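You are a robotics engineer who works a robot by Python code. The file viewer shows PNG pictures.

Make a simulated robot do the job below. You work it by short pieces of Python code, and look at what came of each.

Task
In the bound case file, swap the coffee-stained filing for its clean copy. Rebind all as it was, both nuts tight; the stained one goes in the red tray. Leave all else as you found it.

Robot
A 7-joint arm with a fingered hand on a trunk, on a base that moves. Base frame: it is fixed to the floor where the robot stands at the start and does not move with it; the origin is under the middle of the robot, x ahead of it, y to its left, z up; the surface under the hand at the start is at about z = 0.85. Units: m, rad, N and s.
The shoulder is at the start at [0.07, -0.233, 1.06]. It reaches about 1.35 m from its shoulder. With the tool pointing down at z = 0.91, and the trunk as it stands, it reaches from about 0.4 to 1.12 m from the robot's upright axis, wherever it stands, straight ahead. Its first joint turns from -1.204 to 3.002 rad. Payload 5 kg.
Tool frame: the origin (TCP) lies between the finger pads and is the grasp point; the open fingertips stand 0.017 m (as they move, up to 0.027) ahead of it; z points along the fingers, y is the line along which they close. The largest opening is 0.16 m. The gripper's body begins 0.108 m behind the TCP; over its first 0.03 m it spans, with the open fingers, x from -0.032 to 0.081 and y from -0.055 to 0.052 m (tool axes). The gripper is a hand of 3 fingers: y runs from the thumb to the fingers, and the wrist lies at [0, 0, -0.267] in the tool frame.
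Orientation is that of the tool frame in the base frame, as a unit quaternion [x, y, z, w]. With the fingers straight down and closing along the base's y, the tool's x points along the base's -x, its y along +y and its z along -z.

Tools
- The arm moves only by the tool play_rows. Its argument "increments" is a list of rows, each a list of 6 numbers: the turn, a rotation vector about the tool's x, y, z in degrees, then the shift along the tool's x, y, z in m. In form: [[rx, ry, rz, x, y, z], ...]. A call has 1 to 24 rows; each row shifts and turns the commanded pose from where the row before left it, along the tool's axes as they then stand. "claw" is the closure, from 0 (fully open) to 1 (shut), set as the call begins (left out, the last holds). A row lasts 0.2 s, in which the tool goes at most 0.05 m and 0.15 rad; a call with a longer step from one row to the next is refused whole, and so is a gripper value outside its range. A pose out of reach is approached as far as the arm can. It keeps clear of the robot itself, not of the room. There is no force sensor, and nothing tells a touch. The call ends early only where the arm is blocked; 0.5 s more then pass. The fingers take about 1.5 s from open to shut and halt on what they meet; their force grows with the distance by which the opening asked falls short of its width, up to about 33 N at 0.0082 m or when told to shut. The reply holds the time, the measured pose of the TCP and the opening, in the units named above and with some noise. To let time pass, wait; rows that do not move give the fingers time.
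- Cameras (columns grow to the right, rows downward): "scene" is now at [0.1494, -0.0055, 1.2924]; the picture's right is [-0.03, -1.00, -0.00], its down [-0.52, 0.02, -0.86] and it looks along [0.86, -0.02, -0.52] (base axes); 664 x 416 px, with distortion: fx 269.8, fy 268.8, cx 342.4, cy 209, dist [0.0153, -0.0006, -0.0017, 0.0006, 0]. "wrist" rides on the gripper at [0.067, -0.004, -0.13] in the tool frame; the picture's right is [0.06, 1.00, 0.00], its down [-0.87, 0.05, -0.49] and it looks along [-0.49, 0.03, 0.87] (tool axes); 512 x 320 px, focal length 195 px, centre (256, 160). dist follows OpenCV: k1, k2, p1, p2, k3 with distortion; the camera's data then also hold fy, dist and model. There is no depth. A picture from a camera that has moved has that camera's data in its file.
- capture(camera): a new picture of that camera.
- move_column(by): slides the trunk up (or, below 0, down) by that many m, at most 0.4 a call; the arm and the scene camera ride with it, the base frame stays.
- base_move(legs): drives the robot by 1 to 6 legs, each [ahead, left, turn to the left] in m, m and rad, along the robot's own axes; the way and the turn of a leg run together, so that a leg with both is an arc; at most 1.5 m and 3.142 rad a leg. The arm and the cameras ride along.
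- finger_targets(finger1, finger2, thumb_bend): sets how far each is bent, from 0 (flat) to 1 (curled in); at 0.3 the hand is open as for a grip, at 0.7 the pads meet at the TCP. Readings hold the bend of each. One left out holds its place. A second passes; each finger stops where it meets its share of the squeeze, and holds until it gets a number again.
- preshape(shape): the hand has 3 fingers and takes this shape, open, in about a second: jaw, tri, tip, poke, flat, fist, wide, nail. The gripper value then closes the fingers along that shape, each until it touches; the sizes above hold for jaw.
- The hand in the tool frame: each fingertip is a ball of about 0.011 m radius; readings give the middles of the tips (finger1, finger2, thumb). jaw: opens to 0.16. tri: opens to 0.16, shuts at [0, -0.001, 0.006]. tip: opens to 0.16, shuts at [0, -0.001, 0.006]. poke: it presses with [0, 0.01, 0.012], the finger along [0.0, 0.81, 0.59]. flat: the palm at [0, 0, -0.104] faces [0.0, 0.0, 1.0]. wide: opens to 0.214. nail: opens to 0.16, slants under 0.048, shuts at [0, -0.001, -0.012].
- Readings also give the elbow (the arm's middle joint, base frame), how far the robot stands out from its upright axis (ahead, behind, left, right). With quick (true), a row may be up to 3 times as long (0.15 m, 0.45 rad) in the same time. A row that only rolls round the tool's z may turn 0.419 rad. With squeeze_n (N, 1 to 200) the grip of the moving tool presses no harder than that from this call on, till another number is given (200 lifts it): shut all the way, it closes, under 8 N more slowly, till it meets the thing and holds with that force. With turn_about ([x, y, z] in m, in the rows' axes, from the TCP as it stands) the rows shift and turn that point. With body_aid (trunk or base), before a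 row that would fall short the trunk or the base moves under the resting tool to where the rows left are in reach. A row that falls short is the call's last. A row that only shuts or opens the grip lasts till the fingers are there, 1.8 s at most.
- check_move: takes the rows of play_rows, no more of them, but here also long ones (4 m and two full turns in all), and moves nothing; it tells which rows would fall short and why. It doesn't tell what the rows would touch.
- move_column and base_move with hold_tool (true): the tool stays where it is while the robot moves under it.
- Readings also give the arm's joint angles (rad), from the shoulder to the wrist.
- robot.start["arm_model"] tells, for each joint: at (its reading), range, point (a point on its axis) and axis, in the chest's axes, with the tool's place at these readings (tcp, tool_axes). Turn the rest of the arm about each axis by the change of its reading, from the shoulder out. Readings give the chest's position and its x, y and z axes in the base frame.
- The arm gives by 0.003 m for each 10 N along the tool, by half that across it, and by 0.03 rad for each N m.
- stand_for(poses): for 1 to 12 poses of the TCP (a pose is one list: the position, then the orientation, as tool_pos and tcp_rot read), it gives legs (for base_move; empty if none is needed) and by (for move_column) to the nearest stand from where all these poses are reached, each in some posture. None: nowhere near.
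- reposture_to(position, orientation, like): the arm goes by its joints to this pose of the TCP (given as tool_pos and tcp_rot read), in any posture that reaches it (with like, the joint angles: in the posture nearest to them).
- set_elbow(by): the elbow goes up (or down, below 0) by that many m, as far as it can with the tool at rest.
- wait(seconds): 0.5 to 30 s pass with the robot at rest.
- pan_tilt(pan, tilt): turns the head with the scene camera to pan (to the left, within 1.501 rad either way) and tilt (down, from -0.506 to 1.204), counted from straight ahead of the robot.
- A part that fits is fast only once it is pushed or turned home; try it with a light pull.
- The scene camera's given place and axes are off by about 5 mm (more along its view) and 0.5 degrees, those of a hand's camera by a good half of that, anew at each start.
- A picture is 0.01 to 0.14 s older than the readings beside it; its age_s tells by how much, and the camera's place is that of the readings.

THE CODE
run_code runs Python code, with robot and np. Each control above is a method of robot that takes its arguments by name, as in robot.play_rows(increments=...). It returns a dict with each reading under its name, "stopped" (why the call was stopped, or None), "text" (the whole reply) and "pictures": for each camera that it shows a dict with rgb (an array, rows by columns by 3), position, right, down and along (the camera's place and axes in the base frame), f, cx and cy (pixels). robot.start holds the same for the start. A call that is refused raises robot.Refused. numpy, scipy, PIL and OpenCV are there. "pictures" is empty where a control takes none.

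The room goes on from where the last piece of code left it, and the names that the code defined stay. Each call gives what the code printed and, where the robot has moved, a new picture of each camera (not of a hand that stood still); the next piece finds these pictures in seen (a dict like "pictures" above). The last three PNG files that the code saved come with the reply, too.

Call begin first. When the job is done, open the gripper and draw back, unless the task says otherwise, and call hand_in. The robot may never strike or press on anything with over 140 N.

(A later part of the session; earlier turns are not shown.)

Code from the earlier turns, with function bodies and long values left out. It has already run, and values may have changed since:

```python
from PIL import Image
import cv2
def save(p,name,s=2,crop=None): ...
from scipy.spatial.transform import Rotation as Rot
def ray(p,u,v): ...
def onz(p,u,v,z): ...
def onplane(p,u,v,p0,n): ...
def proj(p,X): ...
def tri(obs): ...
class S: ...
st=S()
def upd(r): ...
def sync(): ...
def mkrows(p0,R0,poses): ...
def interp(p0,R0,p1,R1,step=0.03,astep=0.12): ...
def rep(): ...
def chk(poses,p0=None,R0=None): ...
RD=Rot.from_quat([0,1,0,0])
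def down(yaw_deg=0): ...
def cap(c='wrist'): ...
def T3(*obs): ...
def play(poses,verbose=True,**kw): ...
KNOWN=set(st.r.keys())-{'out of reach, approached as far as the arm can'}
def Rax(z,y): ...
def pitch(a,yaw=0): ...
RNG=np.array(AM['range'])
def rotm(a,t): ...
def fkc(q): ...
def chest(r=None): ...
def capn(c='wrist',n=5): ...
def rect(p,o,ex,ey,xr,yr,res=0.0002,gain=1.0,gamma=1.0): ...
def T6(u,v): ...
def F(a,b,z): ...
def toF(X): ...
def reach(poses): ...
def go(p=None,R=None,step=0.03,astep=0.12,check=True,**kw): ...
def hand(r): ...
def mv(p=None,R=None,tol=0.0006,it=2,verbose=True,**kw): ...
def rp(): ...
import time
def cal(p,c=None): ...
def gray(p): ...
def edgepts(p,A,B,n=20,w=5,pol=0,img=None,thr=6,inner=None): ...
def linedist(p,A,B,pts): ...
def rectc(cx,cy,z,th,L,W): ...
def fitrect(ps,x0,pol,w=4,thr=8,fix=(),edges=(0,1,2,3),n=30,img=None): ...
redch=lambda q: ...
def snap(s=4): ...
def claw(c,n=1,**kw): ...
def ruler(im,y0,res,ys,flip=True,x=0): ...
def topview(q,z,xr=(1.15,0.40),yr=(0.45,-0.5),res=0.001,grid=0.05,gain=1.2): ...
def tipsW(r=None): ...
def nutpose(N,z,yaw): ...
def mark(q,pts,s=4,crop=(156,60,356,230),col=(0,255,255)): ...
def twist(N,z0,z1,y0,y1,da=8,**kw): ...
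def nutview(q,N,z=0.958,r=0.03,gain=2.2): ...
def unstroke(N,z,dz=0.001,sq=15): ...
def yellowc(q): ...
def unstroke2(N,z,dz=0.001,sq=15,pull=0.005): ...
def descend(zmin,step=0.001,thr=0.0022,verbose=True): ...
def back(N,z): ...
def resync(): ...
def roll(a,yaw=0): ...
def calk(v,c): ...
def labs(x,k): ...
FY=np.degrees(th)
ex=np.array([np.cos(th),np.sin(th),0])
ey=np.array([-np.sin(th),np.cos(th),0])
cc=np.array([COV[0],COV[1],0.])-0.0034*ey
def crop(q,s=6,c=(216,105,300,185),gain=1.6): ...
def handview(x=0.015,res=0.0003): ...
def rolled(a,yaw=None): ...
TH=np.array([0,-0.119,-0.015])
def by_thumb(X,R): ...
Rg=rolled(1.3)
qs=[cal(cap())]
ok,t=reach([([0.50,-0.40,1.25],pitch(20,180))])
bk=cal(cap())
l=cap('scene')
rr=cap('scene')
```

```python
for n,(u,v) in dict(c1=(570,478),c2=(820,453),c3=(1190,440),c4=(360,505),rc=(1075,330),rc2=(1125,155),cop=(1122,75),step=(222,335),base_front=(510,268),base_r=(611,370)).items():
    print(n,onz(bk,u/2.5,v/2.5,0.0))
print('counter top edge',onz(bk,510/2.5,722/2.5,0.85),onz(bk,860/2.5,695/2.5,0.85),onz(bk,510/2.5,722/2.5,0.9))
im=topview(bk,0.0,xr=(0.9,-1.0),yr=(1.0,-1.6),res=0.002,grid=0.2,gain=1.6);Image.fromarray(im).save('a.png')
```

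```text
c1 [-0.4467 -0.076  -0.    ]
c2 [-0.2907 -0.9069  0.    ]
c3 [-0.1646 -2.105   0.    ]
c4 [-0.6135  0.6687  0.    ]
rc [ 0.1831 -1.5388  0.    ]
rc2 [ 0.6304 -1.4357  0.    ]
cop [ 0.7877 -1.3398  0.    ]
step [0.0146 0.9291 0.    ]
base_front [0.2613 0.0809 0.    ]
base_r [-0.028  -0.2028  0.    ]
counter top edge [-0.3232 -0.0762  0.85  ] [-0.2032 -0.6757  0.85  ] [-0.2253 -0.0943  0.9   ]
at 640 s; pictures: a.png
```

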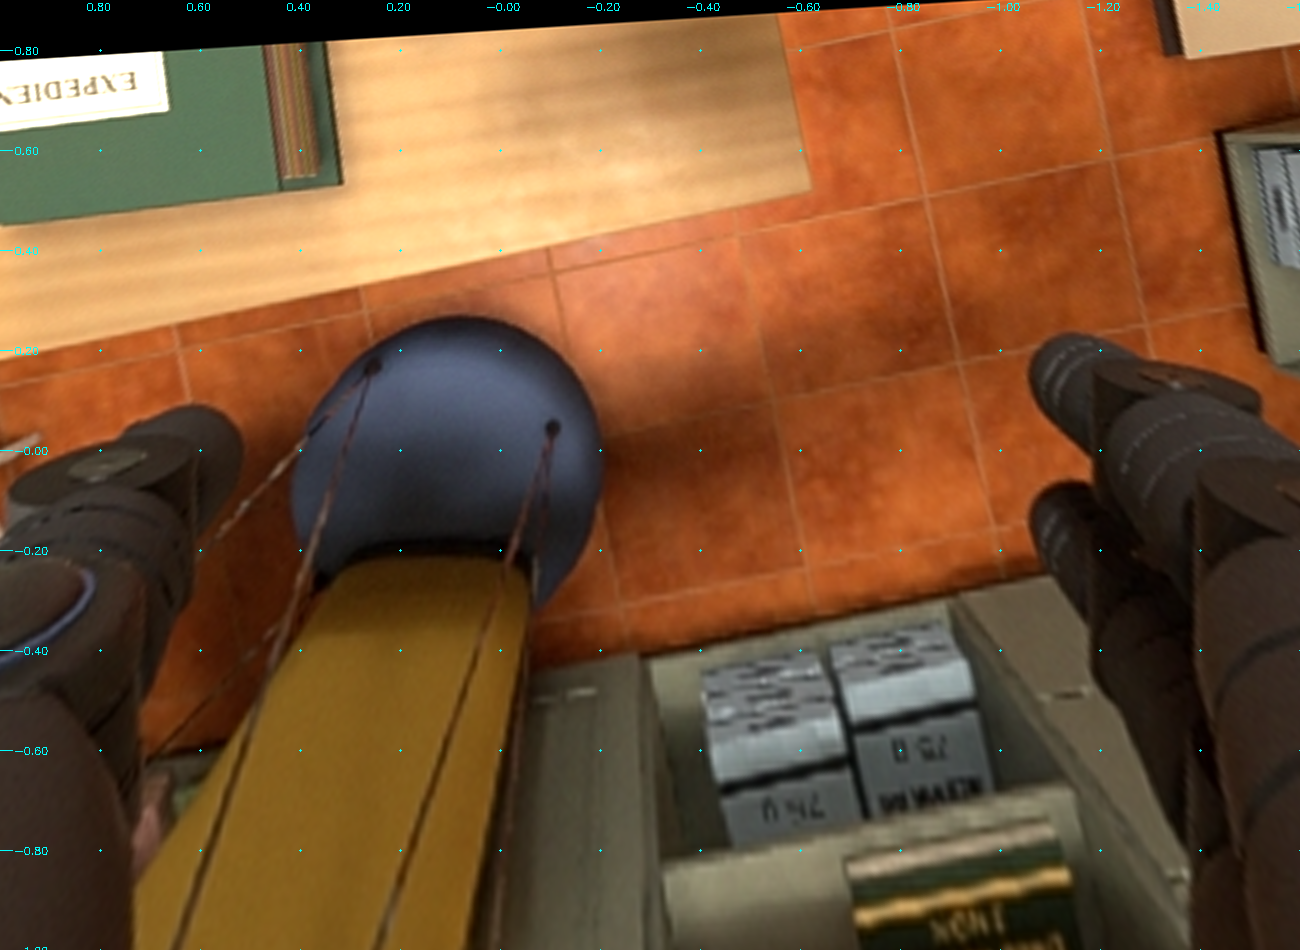

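```python
def ik(p,R,q0,c,C,n=80,qref=None):
    pt=C.T@(np.array(p)-c);Rt=C.T@R.as_matrix();q=np.array(q0,float)
    lo,hi=RNG[:,0]+0.02,RNG[:,1]-0.02
    for i in range(n):
        t,Rm,pts,axs=fkc(q)
        e=np.r_[pt-t,0.3*Rot.from_matrix(Rt@Rm.T).as_rotvec()]
        if np.linalg.norm(e)<2e-4 and i>0: return q,0.
        J=np.vstack([np.cross(axs,t-pts).T,0.3*axs.T])
        m=np.minimum(q-lo,hi-q);W=np.clip(m/0.25,0.05,1)
        dq=W*(J.T@np.linalg.solve((J*W)@J.T+1e-4*np.eye(6),e))
        dq*=min(1,0.4/max(1e-9,abs(dq).max()));q=np.clip(q+dq,lo,hi)
    return q,float(np.linalg.norm(e))
def stand(bx,by,h,z): return np.array([bx,by,z]),Rot.from_euler('z',h).as_matrix()
nT=np.array([np.cos(np.radians(11.5)),np.sin(np.radians(11.5))]);tT=np.array([-nT[1],nT[0]])
def clear(q,c,C):
    t,Rm,pts,axs=fkc(q);Pw=pts@C.T+c;tw=C@t+c
    seg=lambda a,b,n=8:[a+(b-a)*k/n for k in range(n+1)]
    m=1
    for a,b,rad,skip in((Pw[1],Pw[3],0.075,3),(Pw[3],Pw[4],0.06,0),(Pw[4],Pw[6],0.055,0),(Pw[6],Pw[6]+(tw-Pw[6])*0.4,0.05,0)):
        for X in seg(a,b)[skip:]:
            L=C.T@(X-c)
            if L[2]<0.38: m=min(m,np.linalg.norm(np.maximum([abs(L[0]+0.02)-0.14,abs(L[1])-0.14],0))-rad)
            u,v=X[:2]@nT,X[:2]@tT
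            m=min(m,np.linalg.norm(np.maximum([0.49-u,u-1.06,-0.495-v,v-0.58,X[2]-0.85],0))-rad)
            m=min(m,np.linalg.norm(np.maximum([u+0.37,X[2]-1.1],0))-rad)
    return m
rng=np.random.default_rng(0)
def solve(p,R,c,C,tries=12):
    out=[]
    for k in range(tries):
        q,e=ik(p,R,rng.uniform(RNG[:,0],RNG[:,1])*0.8,c,C,n=60)
        if e<1e-3:
            out.append((min(np.minimum(q-RNG[:,0],RNG[:,1]-q)[:6].min(),0.5),clear(q,c,C),q))
    return sorted([o for o in out if o[1]>0.0],key=lambda o:-min(o[0],o[1]*5))
def horiz(yaw,pit=0,fingers_down=True):
    z=Rot.from_euler('z',yaw,degrees=True).apply([np.cos(np.radians(pit)),0,-np.sin(np.radians(pit))])
    return Rax(z,[0,0,-1] if fingers_down else [0,0,1])
PA=F(-0.15,0.093,0.97);PB=np.array([0.45,-0.27,0.852])
t0=time.time()
for (u,v,h,z) in [(-0.03,0.07,0.0,1.36),(-0.03,0.07,0.0,1.52),(-0.03,0.25,0.0,1.36),(-0.03,0.35,-0.5,1.36),(-0.03,0.45,-1.0,1.36),(-0.03,0.45,-1.0,1.1),(-0.03,0.35,-0.5,1.1),(-0.03,0.35,0,1.1),(-0.03,-0.7,1.2,1.36),(-0.03,-0.7,1.6,1.2)]:
    b=u*nT+v*tT;c,C=stand(b[0],b[1],h,z)
    sa=solve(PA,horiz(7),c,C,8);sb=solve(PB,horiz(11),c,C,8)
    print((u,v,h,z),[(round(s[0][0],2),round(s[0][1],3),np.round(s[0][2],2)) if s else None for s in(sa,sb)])
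print(time.time()-t0)
```

```text
(-0.03, 0.07, 0.0, 1.36) [None, (np.float64(0.02), np.float64(0.18), array([ 0.37,  1.16, -1.86,  2.16,  1.45, -0.04, -2.53]))]
(-0.03, 0.07, 0.0, 1.52) [(np.float64(0.23), np.float64(0.063), array([ 0.19,  0.47, -1.38,  1.92,  1.24, -0.24, -2.98])), (np.float64(0.32), np.float64(0.163), array([-0.17,  0.94, -1.17,  1.8 ,  1.14,  0.16, -2.42]))]
(-0.03, 0.25, 0.0, 1.36) [(np.float64(0.17), np.float64(0.076), array([ 0.45,  0.87, -1.5 ,  2.28,  1.3 , -0.47, -2.89])), (np.float64(0.28), np.float64(0.18), array([-0.17,  1.36, -1.13,  1.97,  1.19,  0.08, -2.16]))]
(-0.03, 0.35, -0.5, 1.36) [(np.float64(0.45), np.float64(0.076), array([ 0.78,  0.66, -1.64,  2.06,  0.78, -0.47, -2.5 ])), (np.float64(0.03), np.float64(0.18), array([ 1.31,  0.9 , -2.54,  1.69,  1.17, -0.01, -1.84]))]
(-0.03, 0.45, -1.0, 1.36) [(0.5, np.float64(0.076), array([ 0.89,  0.3 , -1.6 ,  1.77,  0.31, -0.24, -2.28])), (np.float64(0.27), np.float64(0.094), array([ 1.27,  0.4 , -2.3 ,  1.24,  0.88,  0.25, -1.59]))]
(-0.03, 0.45, -1.0, 1.1) [(np.float64(0.47), np.float64(0.051), array([ 0.65,  0.07, -0.82,  2.  , -0.46, -0.59, -2.32])), None]
(-0.03, 0.35, -0.5, 1.1) [(np.float64(0.17), np.float64(0.076), array([ 1.3 ,  0.72, -1.72,  2.34,  0.61, -0.9 , -2.2 ])), None]
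(-0.03, 0.35, 0, 1.1) [None, (np.float64(0.29), np.float64(0.056), array([-0.41,  0.41,  1.  ,  2.22, -0.88,  0.06, -2.24]))]
(-0.03, -0.7, 1.2, 1.36) [None, None]
(-0.03, -0.7, 1.6, 1.2) [None, None]
11.238888263702393
at 640 s; pictures: none, as the robot has not moved
```

```python
mv([0.62,-0.15,1.2],down(180),it=0);mv(None,down(90),it=0);mv(None,down(0),it=0)
def drive_to(x,y,h,hold=False):
    bx,by,bh=st.r['robot x, y, heading'];d=np.array([x-bx,y-by]);c,s=np.cos(bh),np.sin(bh)
    legs=[[float(c*d[0]+s*d[1]),float(-s*d[0]+c*d[1]),0.0]]
    if abs(h-bh)>0.01: legs.append([0,0,float(h-bh)])
    r=upd(robot.base_move(legs=legs,hold_tool=hold));print(r['stopped'],{k:r[k] for k in r if k not in KNOWN},r['robot x, y, heading'],r['stands out']);resync()
drive_to(-0.07,0.343,-0.5)
upd(robot.pan_tilt(pan=0.2,tilt=0.7));print(st.r['text'])
```

```text
t 641.4 p [ 0.6194 -0.1537  1.1994] err [-0.6 -3.7 -0.6] rerr [ 0.11  0.23 -0.23] off [ 1.8 -0.8  0.1] gap 0.1596 q [2.417, 0.691, -2.227, 2.176, -1.169, 0.476, -1.77]
t 644.6 p [ 0.6213 -0.1519  1.1989] err [ 1.3 -1.9 -1.1] rerr [ 0.32  0.16 -0.32] off [ 1.8 -0.8  0.1] gap 0.1596 q [2.365, 0.719, -2.149, 2.169, -1.234, 0.464, -0.206]
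t 647.9 p [ 0.6204 -0.1522  1.1992] err [ 0.4 -2.2 -0.8] rerr [ 0.23  0.11 -0.11] off [ 1.8 -0.8  0.1] gap 0.1596 q [2.32, 0.737, -2.084, 2.168, -1.29, 0.452, 1.358]
None {} [-0.0711, 0.3438, -0.506] [0.677, 0.28, 0.28, 0.689]
t: 652.8
tool_pos: [0.3653, -0.1478, 1.1983]
tcp_rot: [0.249, 0.968, 0.001, 0.0]
finger_gap: 0.1596
shape: jaw
bend: [0.3, 0.3, 0.3]
fingertips: [[0.0152, 0.0896, 0.0061], [-0.0146, 0.0898, 0.0072], [-0.0001, -0.0917, 0.0047]]
joint angles: [2.32, 0.737, -2.084, 2.169, -1.29, 0.452, 1.354]
elbow: [-0.0033, -0.3678, 1.6468]
trunk travel left (down, up): [-0.75, 0.19]
robot x, y, heading: [-0.0711, 0.3438, -0.506]
stands out: [0.678, 0.28, 0.28, 0.688]
chest position: [-0.0684, 0.3376, 1.3585]
chest axes: [[0.8758, -0.4827, -0.0038], [0.4827, 0.8758, 0.0041], [0.0014, -0.0054, 1.0]]
head pan, tilt: [0.201, 0.7]
at 653 s; pictures: scene, wrist
```

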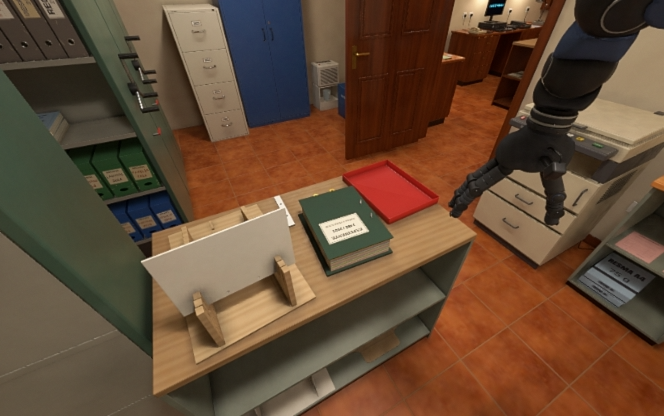

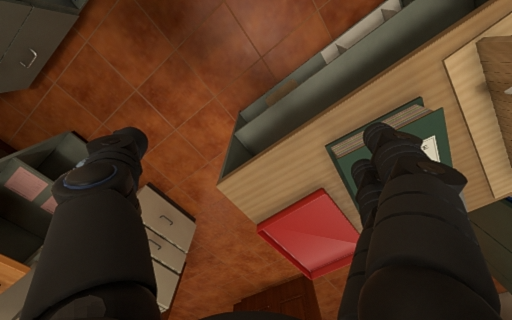

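```python
def H(yaw,pit=0): return Rot.from_euler('z',yaw,degrees=True)*Rot.from_euler('y',pit,degrees=True)*Rax([1,0,0],[0,0,-1])
print((H(7,90).inv()*down(97)).magnitude())
path=[([0.50,-0.02,1.15],down(30)),([0.52,0.0,1.12],down(97)),([0.52,0.03,1.08],H(7,45)),([0.52,0.06,1.05],H(7,0)),(F(-0.15,0.093,0.97),H(7,0)),(F(-0.15,0.093,1.07),H(7,-5)),([0.43,-0.25,1.05],H(11.5,-5)),([0.44,-0.26,0.85],H(11.5,0))]
print(reach(path)[1])
```

```text
2.6918973635257666e-16
every row is in reach
fingertips at the last pose, as now bent (base frame): [[0.45, -0.273, 0.76], [0.445, -0.243, 0.76], [0.446, -0.258, 0.942]]
at 653 s; pictures: scene, wrist
```

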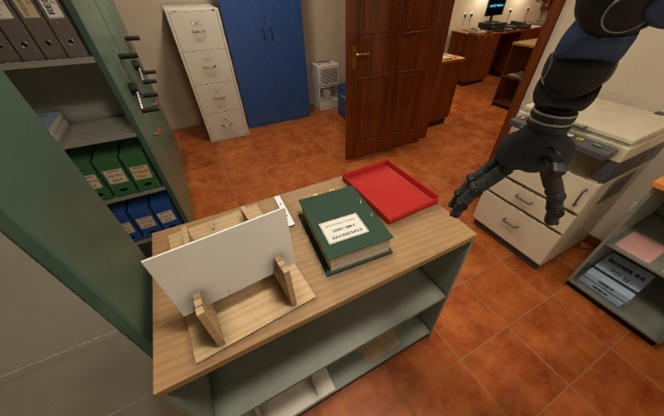

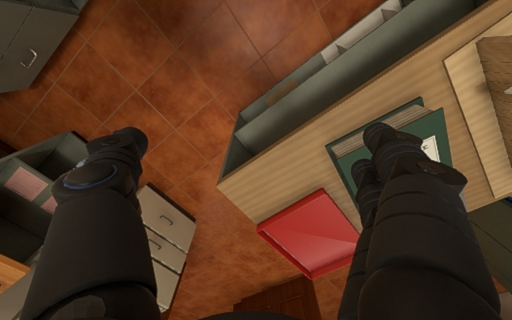

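```python
claw(0.4,squeeze_n=200)
for p,R in path[:4]:
    mv(p,R,it=0);print(st.r['elbow'],st.r['stands out'])
```

```text
jaw 0.0948 [0.46, 0.46, 0.47] [[0.0151, 0.0582, 0.0059], [-0.0152, 0.0586, 0.0067], [0.0001, -0.0598, 0.0056]]
t 657.4 p [ 0.5007 -0.0196  1.1501] err [0.7 0.4 0.1] rerr [ 0.14 -0.08  0.02] off [0. 0. 0.] gap 0.0948 q [2.189, 0.398, -2.059, 1.99, -1.133, 0.421, 0.52]
[0.1781, -0.2699, 1.6575] [0.764, 0.28, 0.28, 0.515]
t 659.9 p [ 0.521  -0.0001  1.1194] err [ 1.  -0.1 -0.6] rerr [ 0.17 -0.15  0.13] off [0. 0. 0.] gap 0.0948 q [2.222, 0.304, -2.171, 1.965, -0.988, 0.424, -0.599]
[0.2037, -0.231, 1.6733] [0.769, 0.28, 0.28, 0.465]
t 661.7 p [0.5205 0.0309 1.0818] err [0.5 0.9 1.8] rerr [0.24 0.06 0.03] off [0. 0. 0.] gap 0.0949 q [2.056, 0.557, -2.192, 2.382, -0.618, -0.637, -0.621]
[0.1384, -0.3458, 1.5728] [0.727, 0.28, 0.28, 0.605]
t 664.0 p [0.5205 0.06   1.0499] err [ 0.5  0.  -0.1] rerr [ 0.12 -0.11 -0.12] off [0. 0. 0.] gap 0.0951 q [1.094, 0.726, -2.037, 2.328, 1.108, -0.59, -2.599]
[0.0449, -0.3846, 1.1404] [0.687, 0.28, 0.28, 0.679]
at 664 s; pictures: scene, wrist
```

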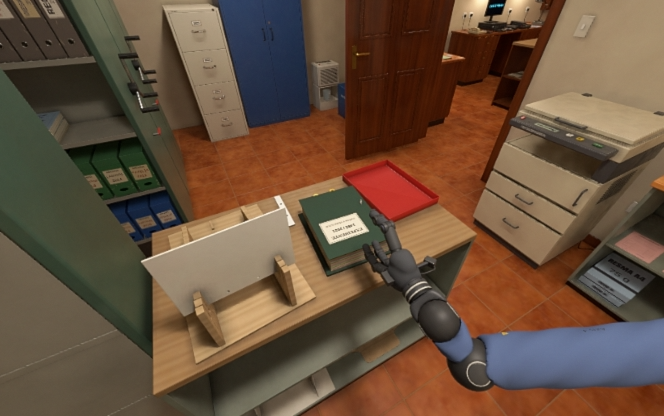

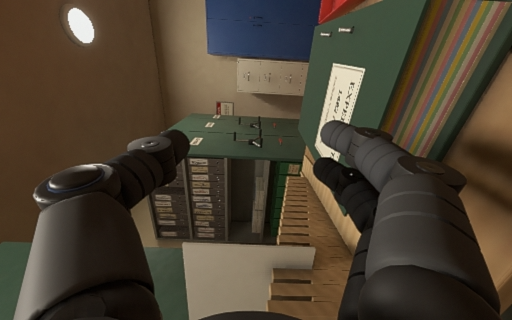

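```python
def tipF(): return np.array([toF(t) for t in tipsW()])
def side(q,s=2.5,gain=1.5,c=(0,0,512,320)): return np.ascontiguousarray(np.rot90(crop(q,s=s,c=c,gain=gain),-1))
RH=H(FY,0);BC=0.0935
mv(F(-0.20,BC,0.9655),RH,it=1,step=0.015);mv(F(-0.178,BC,0.9655),RH,it=2,step=0.006)
print(tipF())
a=cal(capn(n=2))
def overlay(q,segs,s=4,c=(0,0,512,320),gain=1.5,rot=True):
    im=crop(q,s=s,c=c,gain=gain).copy()
    for A,B in segs:
        uv=proj(q,[A,B]);uv=((uv-[c[0],c[1]]+.5)*s-.5).round().astype(int);cv2.line(im,tuple(int(t) for t in uv[0]),tuple(int(t) for t in uv[1]),(0,255,255),1)
    return np.ascontiguousarray(np.rot90(im,-1)) if rot else im
segs=[(F(-0.155,0.0,0.930),F(-0.155,0.206,0.930)),(F(-0.1485,0.0,0.8585),F(-0.1485,0.198,0.8585)),(F(-0.1485,0.198,0.8585),F(-0.1485,0.198,0.927)),(F(-0.155,0.206,0.930),F(0.155,0.206,0.930))]
Image.fromarray(overlay(a,segs,s=4,c=(200,0,512,320))).save('a.png')
```

```text
t 666.1 p [0.5274 0.0628 0.9658] err [-0.7  0.3  0.3] rerr [ 0.12 -0.11 -0.11] off [-1.5 -1.2 -0.2] gap 0.0951 q [1.009, 0.688, -2.068, 2.183, 1.134, -0.476, -2.56]
t 668.6 p [0.5487 0.0651 0.9644] err [-1.2 -0.  -1.1] rerr [-0.12  0.11  0.12] off [-1.8 -1.1 -0.5] gap 0.0951 q [1.033, 0.663, -2.065, 2.152, 1.108, -0.499, -2.522]
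[[-0.1734  0.0784  0.9062]
 [-0.1731  0.1084  0.9054]
 [-0.1735  0.0936  1.0242]]
at 669 s; pictures: scene, wrist, a.png
```

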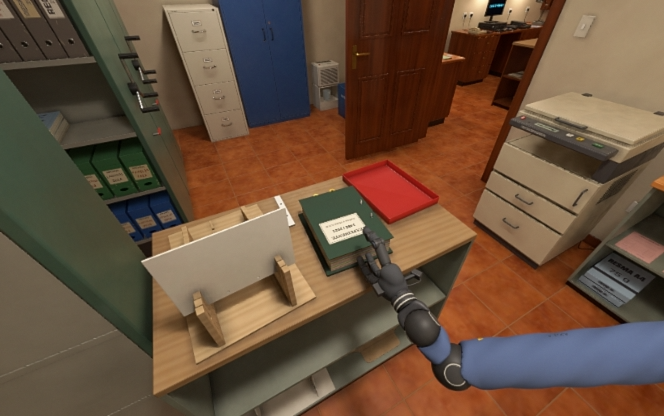

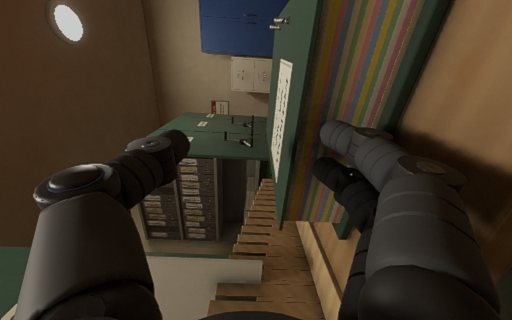

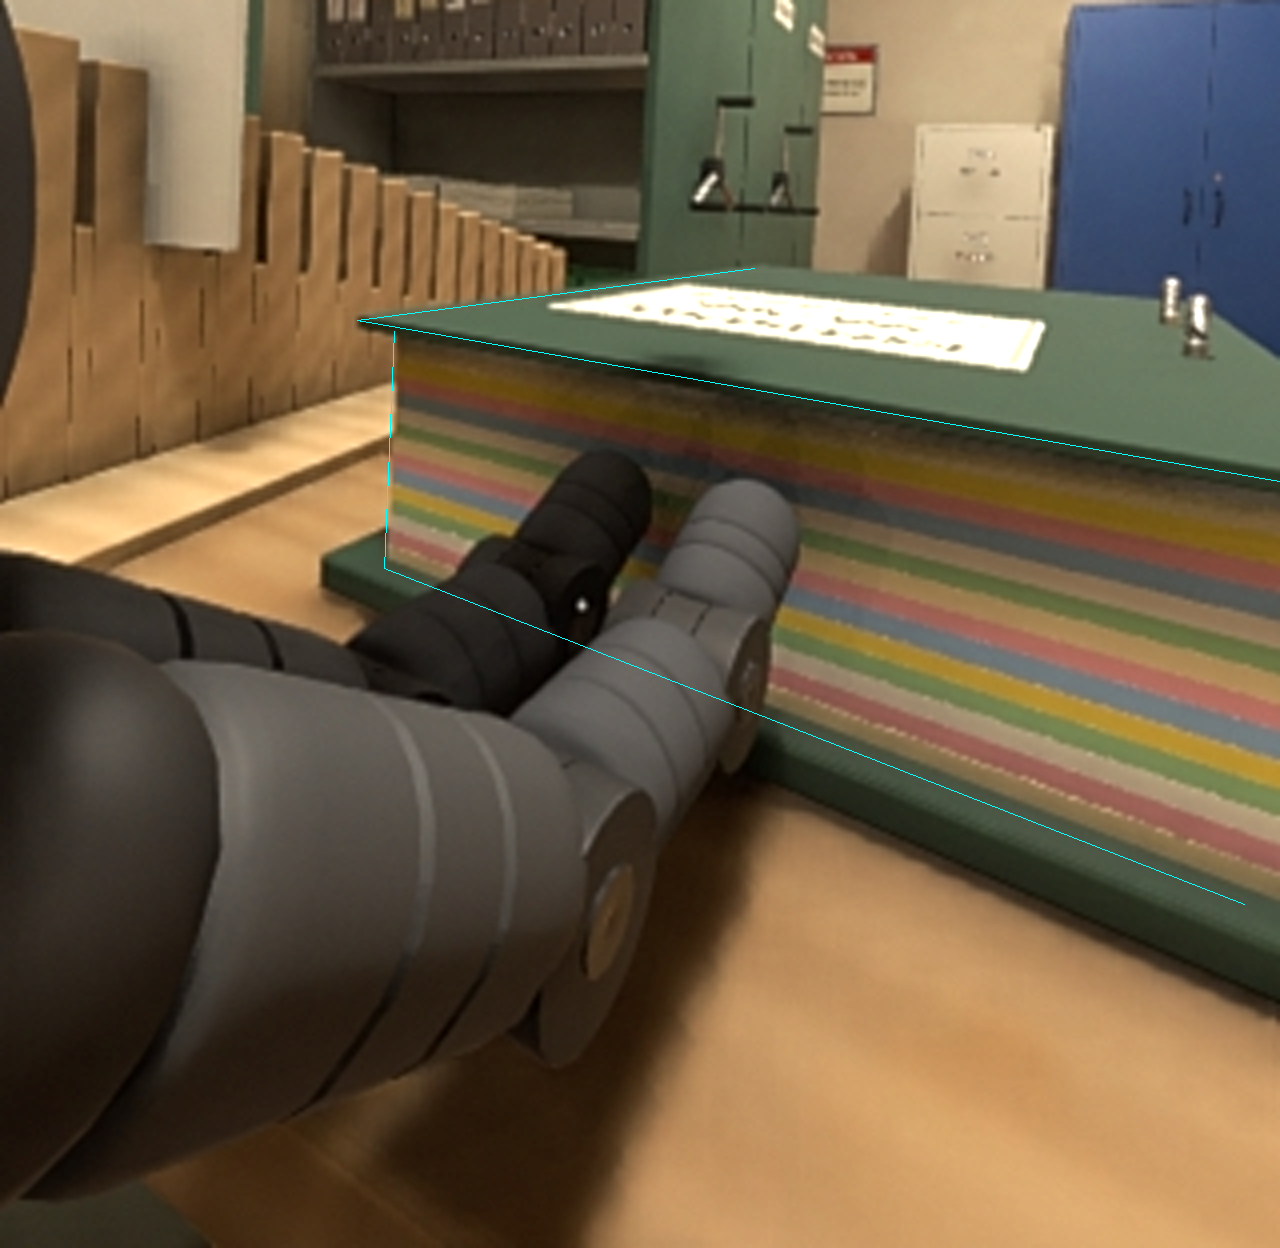

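```python
mv(F(-0.170,BC,0.9665),RH,it=0,step=0.004)
for k in range(8):
    st.dp=st.dp+ex*0.0015;go(st.dp+st.off,verbose=False,check=False)
    lag=(st.dp-st.p)@ex;print(round(toF(st.dp)[0],4),'lag',round(lag*1000,1),tipF()[:2,0],st.r['finger_gap'])
    if lag>0.003: break
a=cal(cap());Image.fromarray(overlay(a,segs,s=4,c=(200,0,512,320))).save('a.png')
```

```text
t 669.4 p [0.5568 0.066  0.9675] err [-1.1 -0.1  1. ] rerr [-0.12  0.11  0.12] off [-1.8 -1.1 -0.5] gap 0.0951 q [1.04, 0.656, -2.056, 2.14, 1.096, -0.506, -2.508]
-0.1685 lag 0.9 [-0.1635 -0.1632] 0.0951
-0.167 lag -0.1 [-0.161  -0.1607] 0.0951
-0.1655 lag 1.9 [-0.1616 -0.1612] 0.0951
-0.164 lag 2.3 [-0.1604 -0.1601] 0.0951
-0.1625 lag 2.3 [-0.1592 -0.1589] 0.0951
-0.161 lag 4.0 [-0.1598 -0.1598] 0.0953
at 672 s; pictures: scene, wrist, a.png
```

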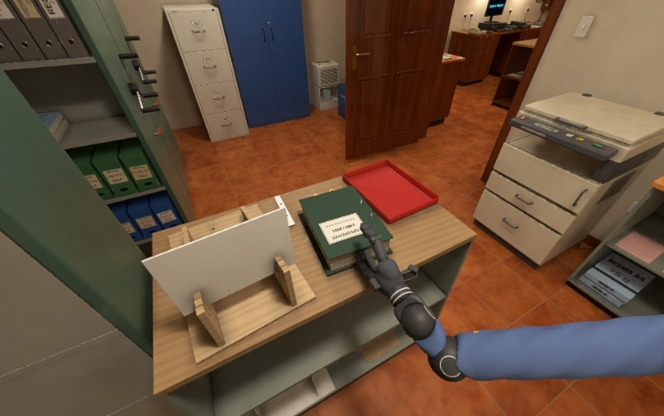

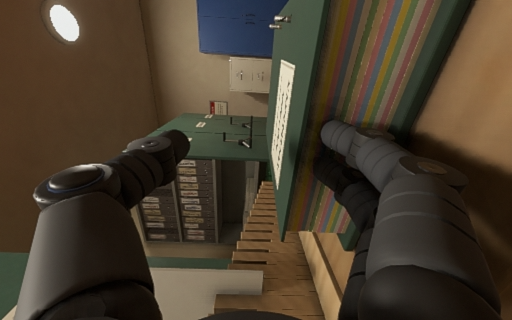

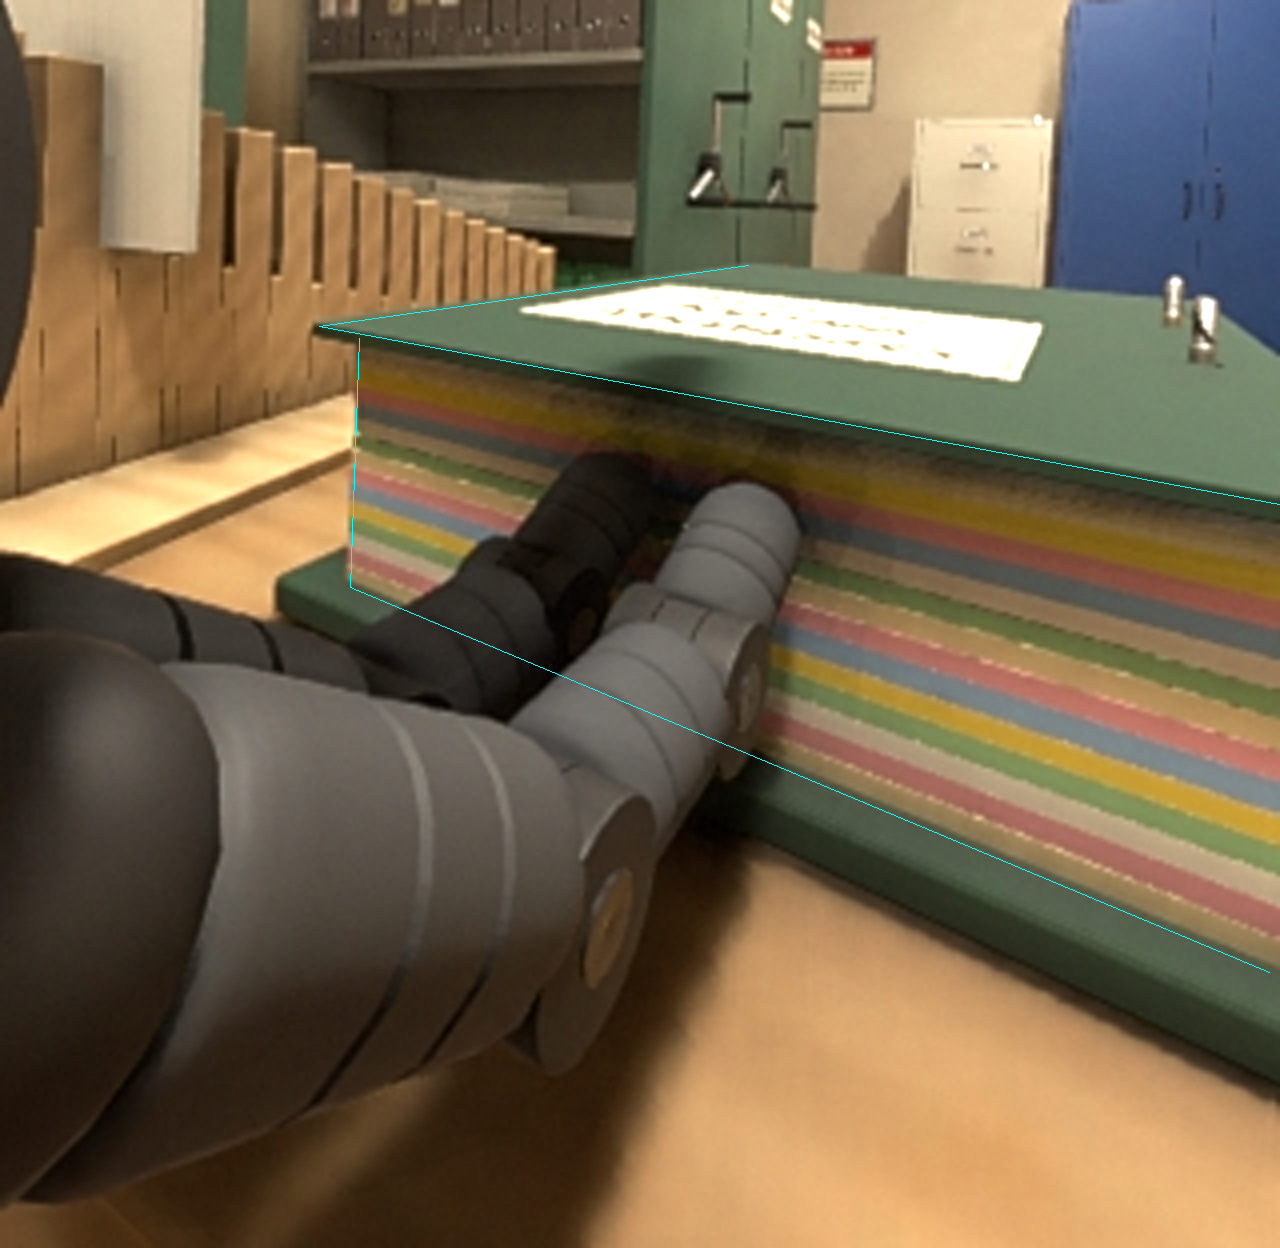

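```python
mv(F(-0.1662,BC,0.9665),RH,it=0,step=0.002)
mv(F(-0.1660,BC,0.982),RH,it=0,step=0.003);print(tipF())
mv(F(-0.1655,BC,0.992),RH,it=0,step=0.003);print(tipF())
a=cal(cap());Image.fromarray(overlay(a,segs,s=4,c=(200,0,512,320))).save('a.png')
```

```text
t 673.2 p [0.5606 0.0674 0.9674] err [-1.1  0.8  0.9] rerr [-0.11 -0.01  0.23] off [-1.8 -1.1 -0.5] gap 0.0953 q [1.038, 0.651, -2.049, 2.133, 1.089, -0.51, -2.503]
t 674.7 p [0.5607 0.0665 0.9808] err [-1.2 -0.1 -1.2] rerr [0.05 0.17 0.17] off [-1.8 -1.1 -0.5] gap 0.0959 q [1.059, 0.658, -2.047, 2.159, 1.084, -0.532, -2.506]
[[-0.1609  0.0781  0.9218]
 [-0.1602  0.1092  0.9217]
 [-0.1614  0.0934  1.0406]]
t 676.0 p [0.5611 0.0673 0.9909] err [-1.3  0.6 -1.1] rerr [0.05 0.17 0.17] off [-1.8 -1.1 -0.5] gap 0.097 q [1.068, 0.663, -2.04, 2.173, 1.077, -0.545, -2.506]
[[-0.1604  0.0789  0.9319]
 [-0.1602  0.1091  0.932 ]
 [-0.1609  0.0941  1.0507]]
at 676 s; pictures: scene, wrist, a.png
```

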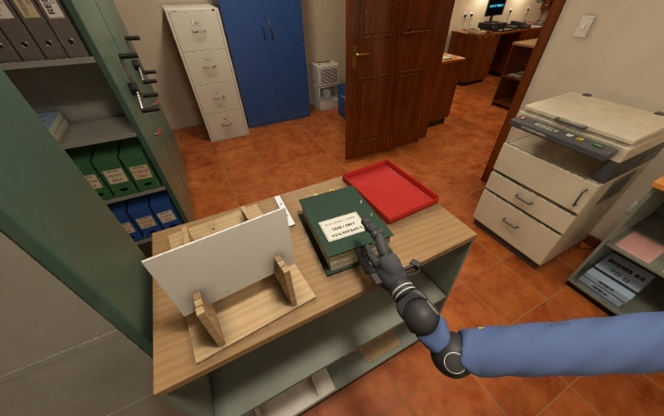

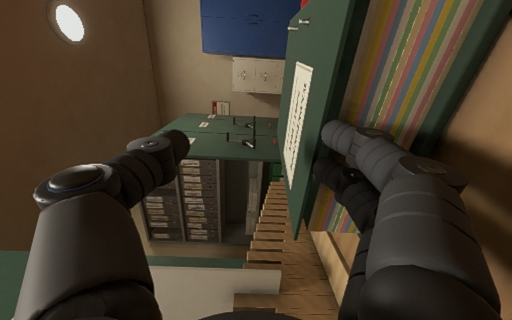

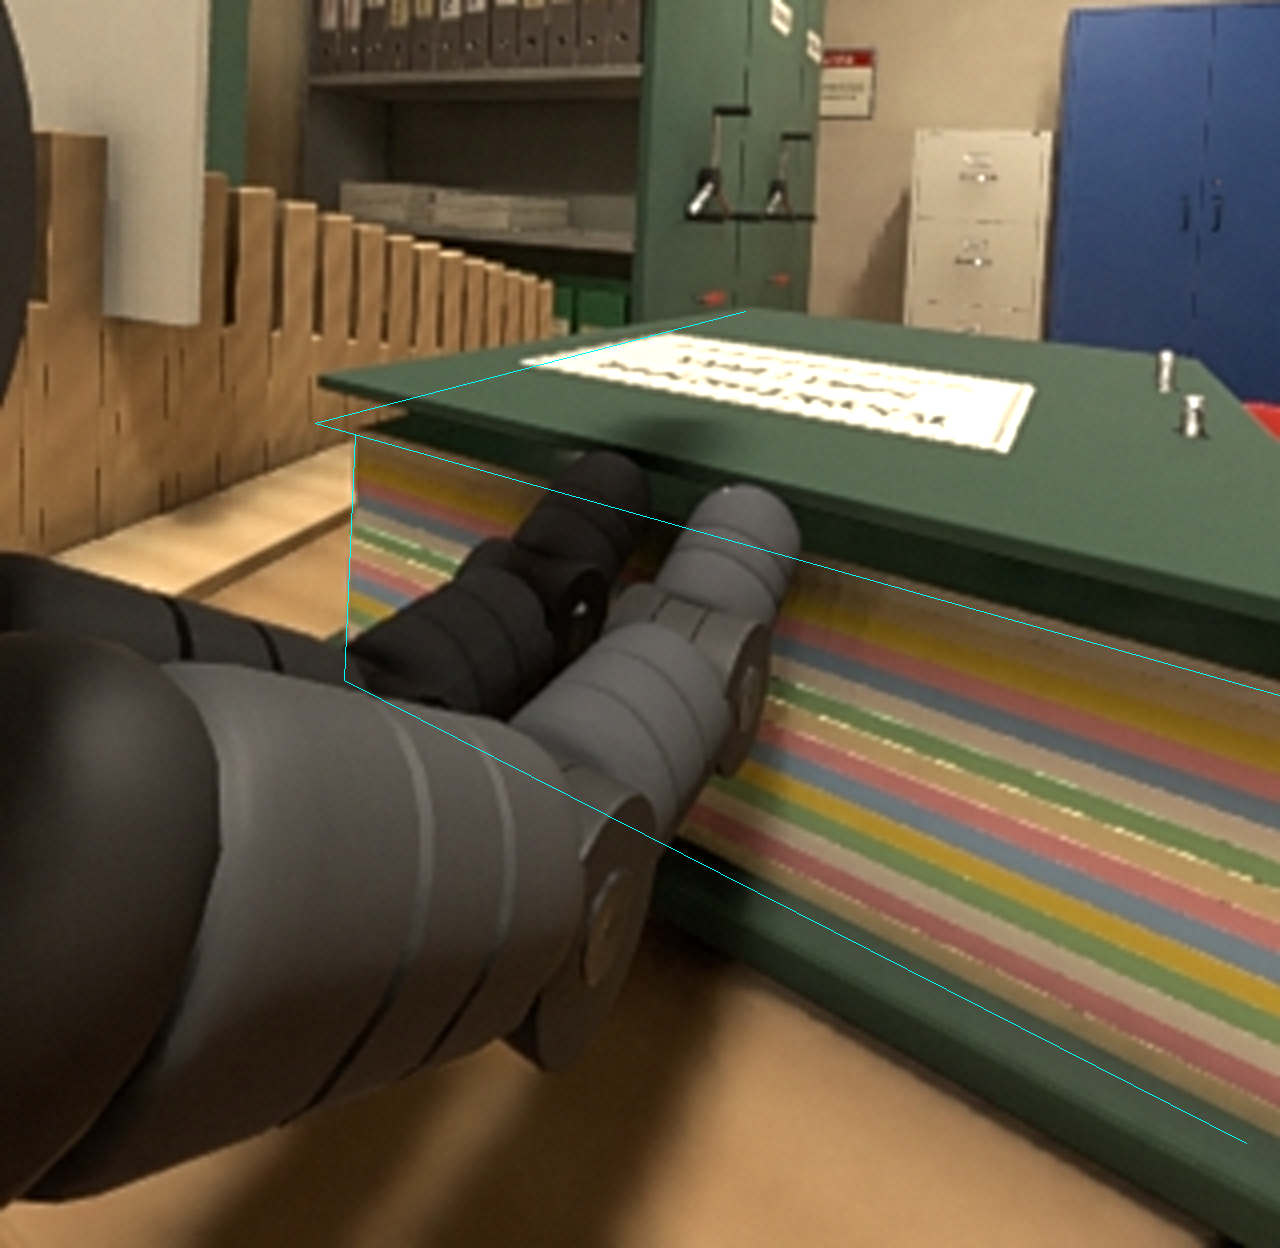

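```python
for aa,zz in [(-0.158,0.939),(-0.152,0.945),(-0.140,0.9545)]:
    mv(F(aa-0.005,BC,zz+0.060),RH,it=0,step=0.003);print(tipF()[0])
a=cal(cap());Image.fromarray(overlay(a,segs,s=4,c=(200,0,512,320))).save('a.png')
```

```text
t 677.0 p [0.564  0.0684 0.9982] err [-0.8  1.4 -0.8] rerr [0.15 0.3  0.29] off [-1.8 -1.1 -0.5] gap 0.0964 q [1.073, 0.663, -2.033, 2.182, 1.068, -0.557, -2.505]
[-0.1575  0.0797  0.9391]
t 678.0 p [0.5709 0.0683 1.0052] err [0.1 0.6 0.2] rerr [0.04 0.29 0.18] off [-1.8 -1.1 -0.5] gap 0.0959 q [1.084, 0.658, -2.023, 2.18, 1.058, -0.572, -2.498]
[-0.1514  0.0796  0.9473]
t 679.7 p [0.581  0.0695 1.014 ] err [-1.7  0.3 -0.5] rerr [0.05 0.17 0.17] off [-1.8 -1.1 -0.5] gap 0.0965 q [1.108, 0.648, -2.021, 2.173, 1.044, -0.592, -2.477]
[-0.1402  0.0787  0.956 ]
at 680 s; pictures: scene, wrist, a.png
```

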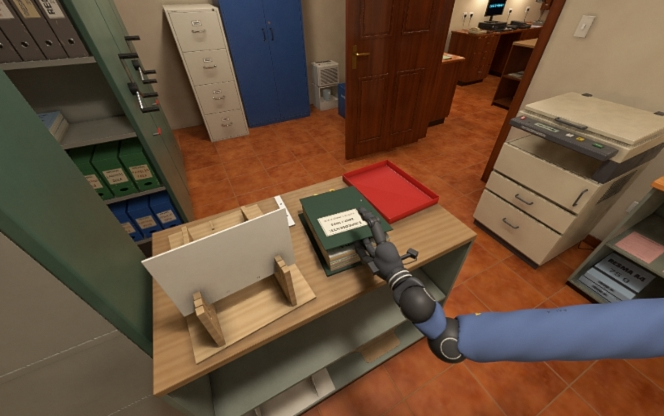

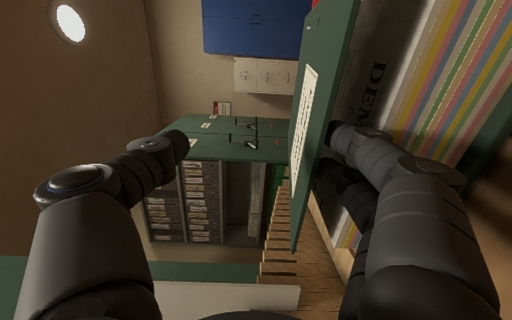

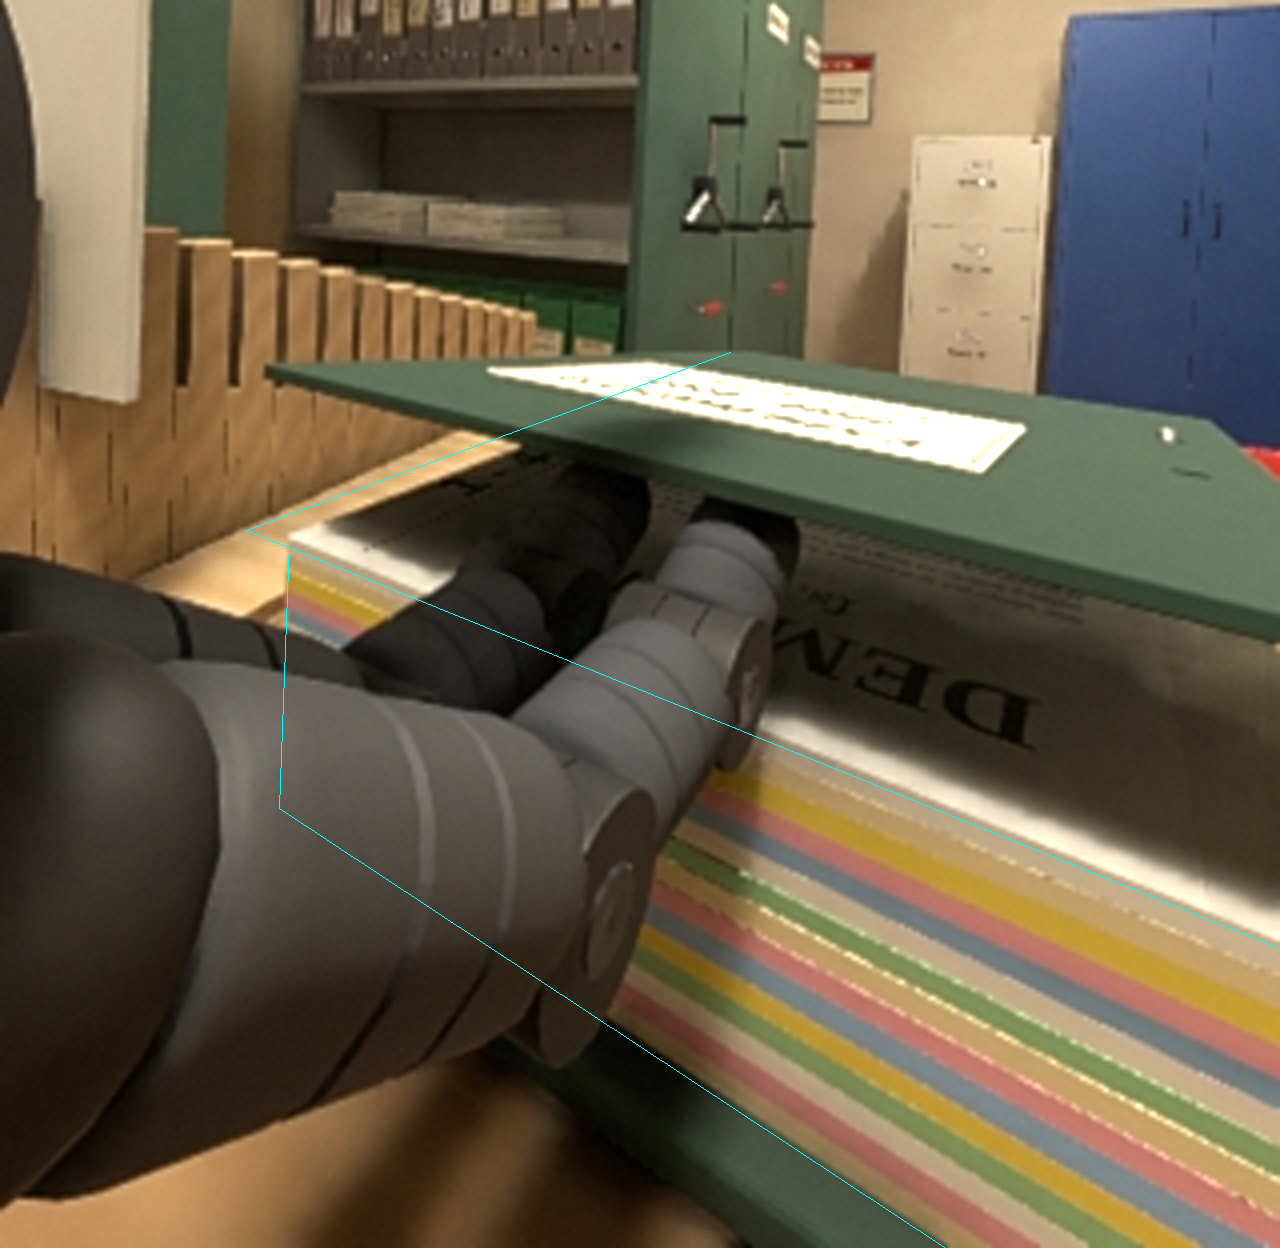

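```python
mv(F(-0.143,BC,0.9575+0.060),RH,it=0,step=0.003)
for c in np.arange(0.45,0.951,0.05):
    y=0.0915-0.081*c
    st.dp=F(-0.143,BC,0.9585+y);go(st.dp+st.off,verbose=False,check=False,step=0.002,claw=float(c))
    print(round(c,2),tipF()[0],tipF()[2],st.r['finger_gap'])
b=cal(cap());Image.fromarray(overlay(b,segs,s=4,c=(200,0,512,320))).save('a.png')
```

```text
t 680.6 p [0.5841 0.0712 1.0164] err [-0.6  1.8 -1.1] rerr [0.05 0.17 0.17] off [-1.8 -1.1 -0.5] gap 0.0959 q [1.11, 0.646, -2.018, 2.175, 1.04, -0.597, -2.475]
0.45 [-0.1366  0.0777  0.9569] [-0.1387  0.0932  1.0679] 0.0892
0.5 [-0.1376  0.0786  0.9546] [-0.1382  0.0935  1.0602] 0.0846
0.55 [-0.1386  0.0786  0.9606] [-0.1405  0.0943  1.0527] 0.0693
0.6 [-0.1365  0.0791  0.9571] [-0.139   0.0941  1.0466] 0.0669
0.65 [-0.1376  0.0798  0.9616] [-0.1403  0.0938  1.0314] 0.0506
0.7 [-0.138   0.0791  0.9578] [-0.1399  0.0941  1.028 ] 0.0465
0.75 [-0.1366  0.0785  0.9566] [-0.1392  0.0931  1.0215] 0.0408
0.8 [-0.139   0.0795  0.963 ] [-0.1407  0.0942  1.0055] 0.0275
0.85 [-0.1375  0.0774  0.9538] [-0.1394  0.0928  1.0091] 0.0264
0.9 [-0.14    0.0794  0.9645] [-0.1436  0.0938  0.9886] 0.0155
0.95 [-0.1402  0.079   0.9621] [-0.1431  0.0937  0.9836] 0.0091
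at 694 s; pictures: scene, wrist, a.png
```

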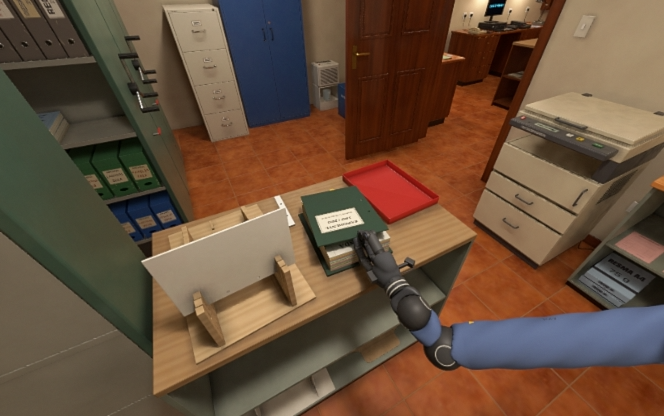

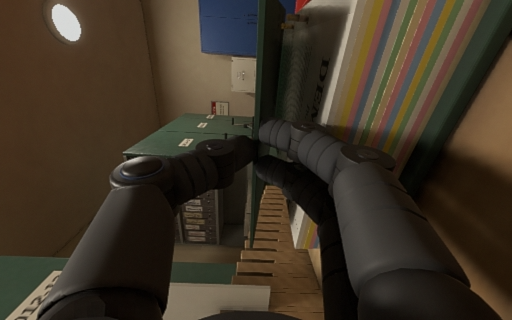

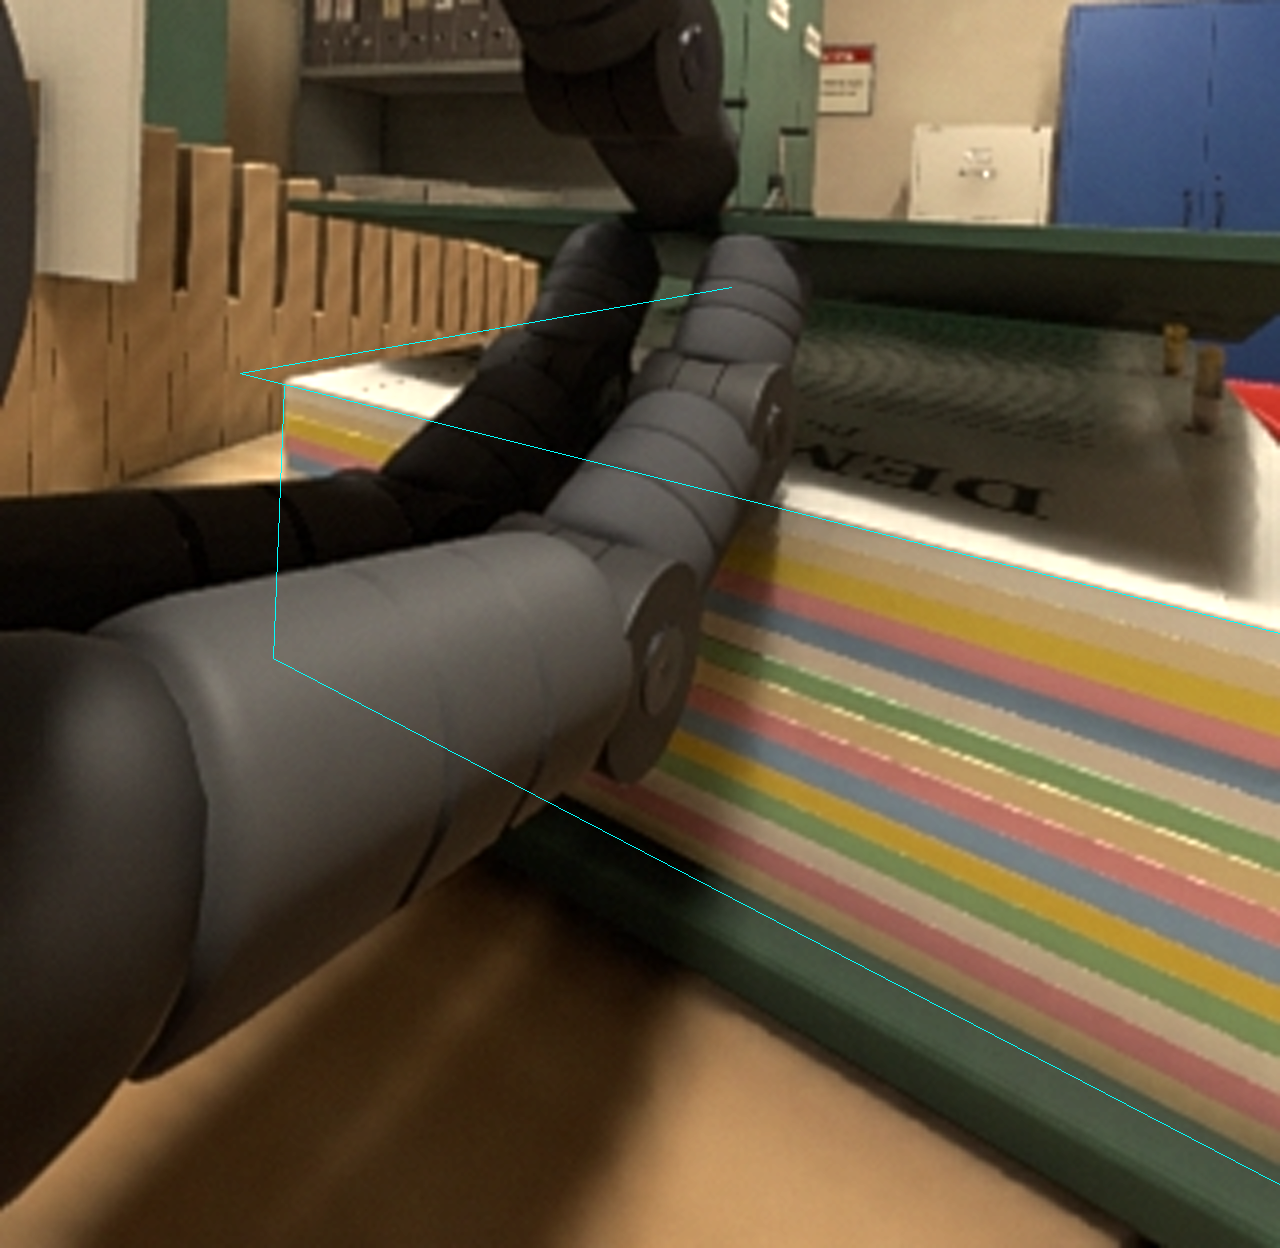

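```python
claw(1.0,n=3);hand(upd(robot.wait(seconds=1)));print(tipF())
b=cal(capn(n=2));Image.fromarray(side(b,s=6,c=(215,0,345,290),gain=2.2)).save('a.png')
def unrot(x,y,s,c): # pixel in side() picture -> raw pixel
    H_=(c[3]-c[1])*s
    return (y+.5)/s-.5+c[0],(H_-1-x+.5)/s-.5+c[1]
print(toF(onplane(b,*unrot(288,205,4,(200,0,512,320)),F(0,0.206,0),ey)))
```

```text
jaw 0.0091 [0.7, 0.7, 0.69] [[0.0144, 0.0119, 0.003], [-0.0152, 0.0104, 0.0047], [0.0002, -0.0093, 0.0015]]
jaw 0.0091 [0.7, 0.7, 0.69] [[0.0144, 0.0119, 0.003], [-0.0152, 0.0104, 0.0047], [0.0002, -0.0093, 0.0015]]
[[-0.1413  0.0795  0.9624]
 [-0.1397  0.1091  0.9639]
 [-0.1428  0.0937  0.9836]]
[-0.1432  0.206   0.9714]
at 696 s; pictures: scene, wrist, a.png
```

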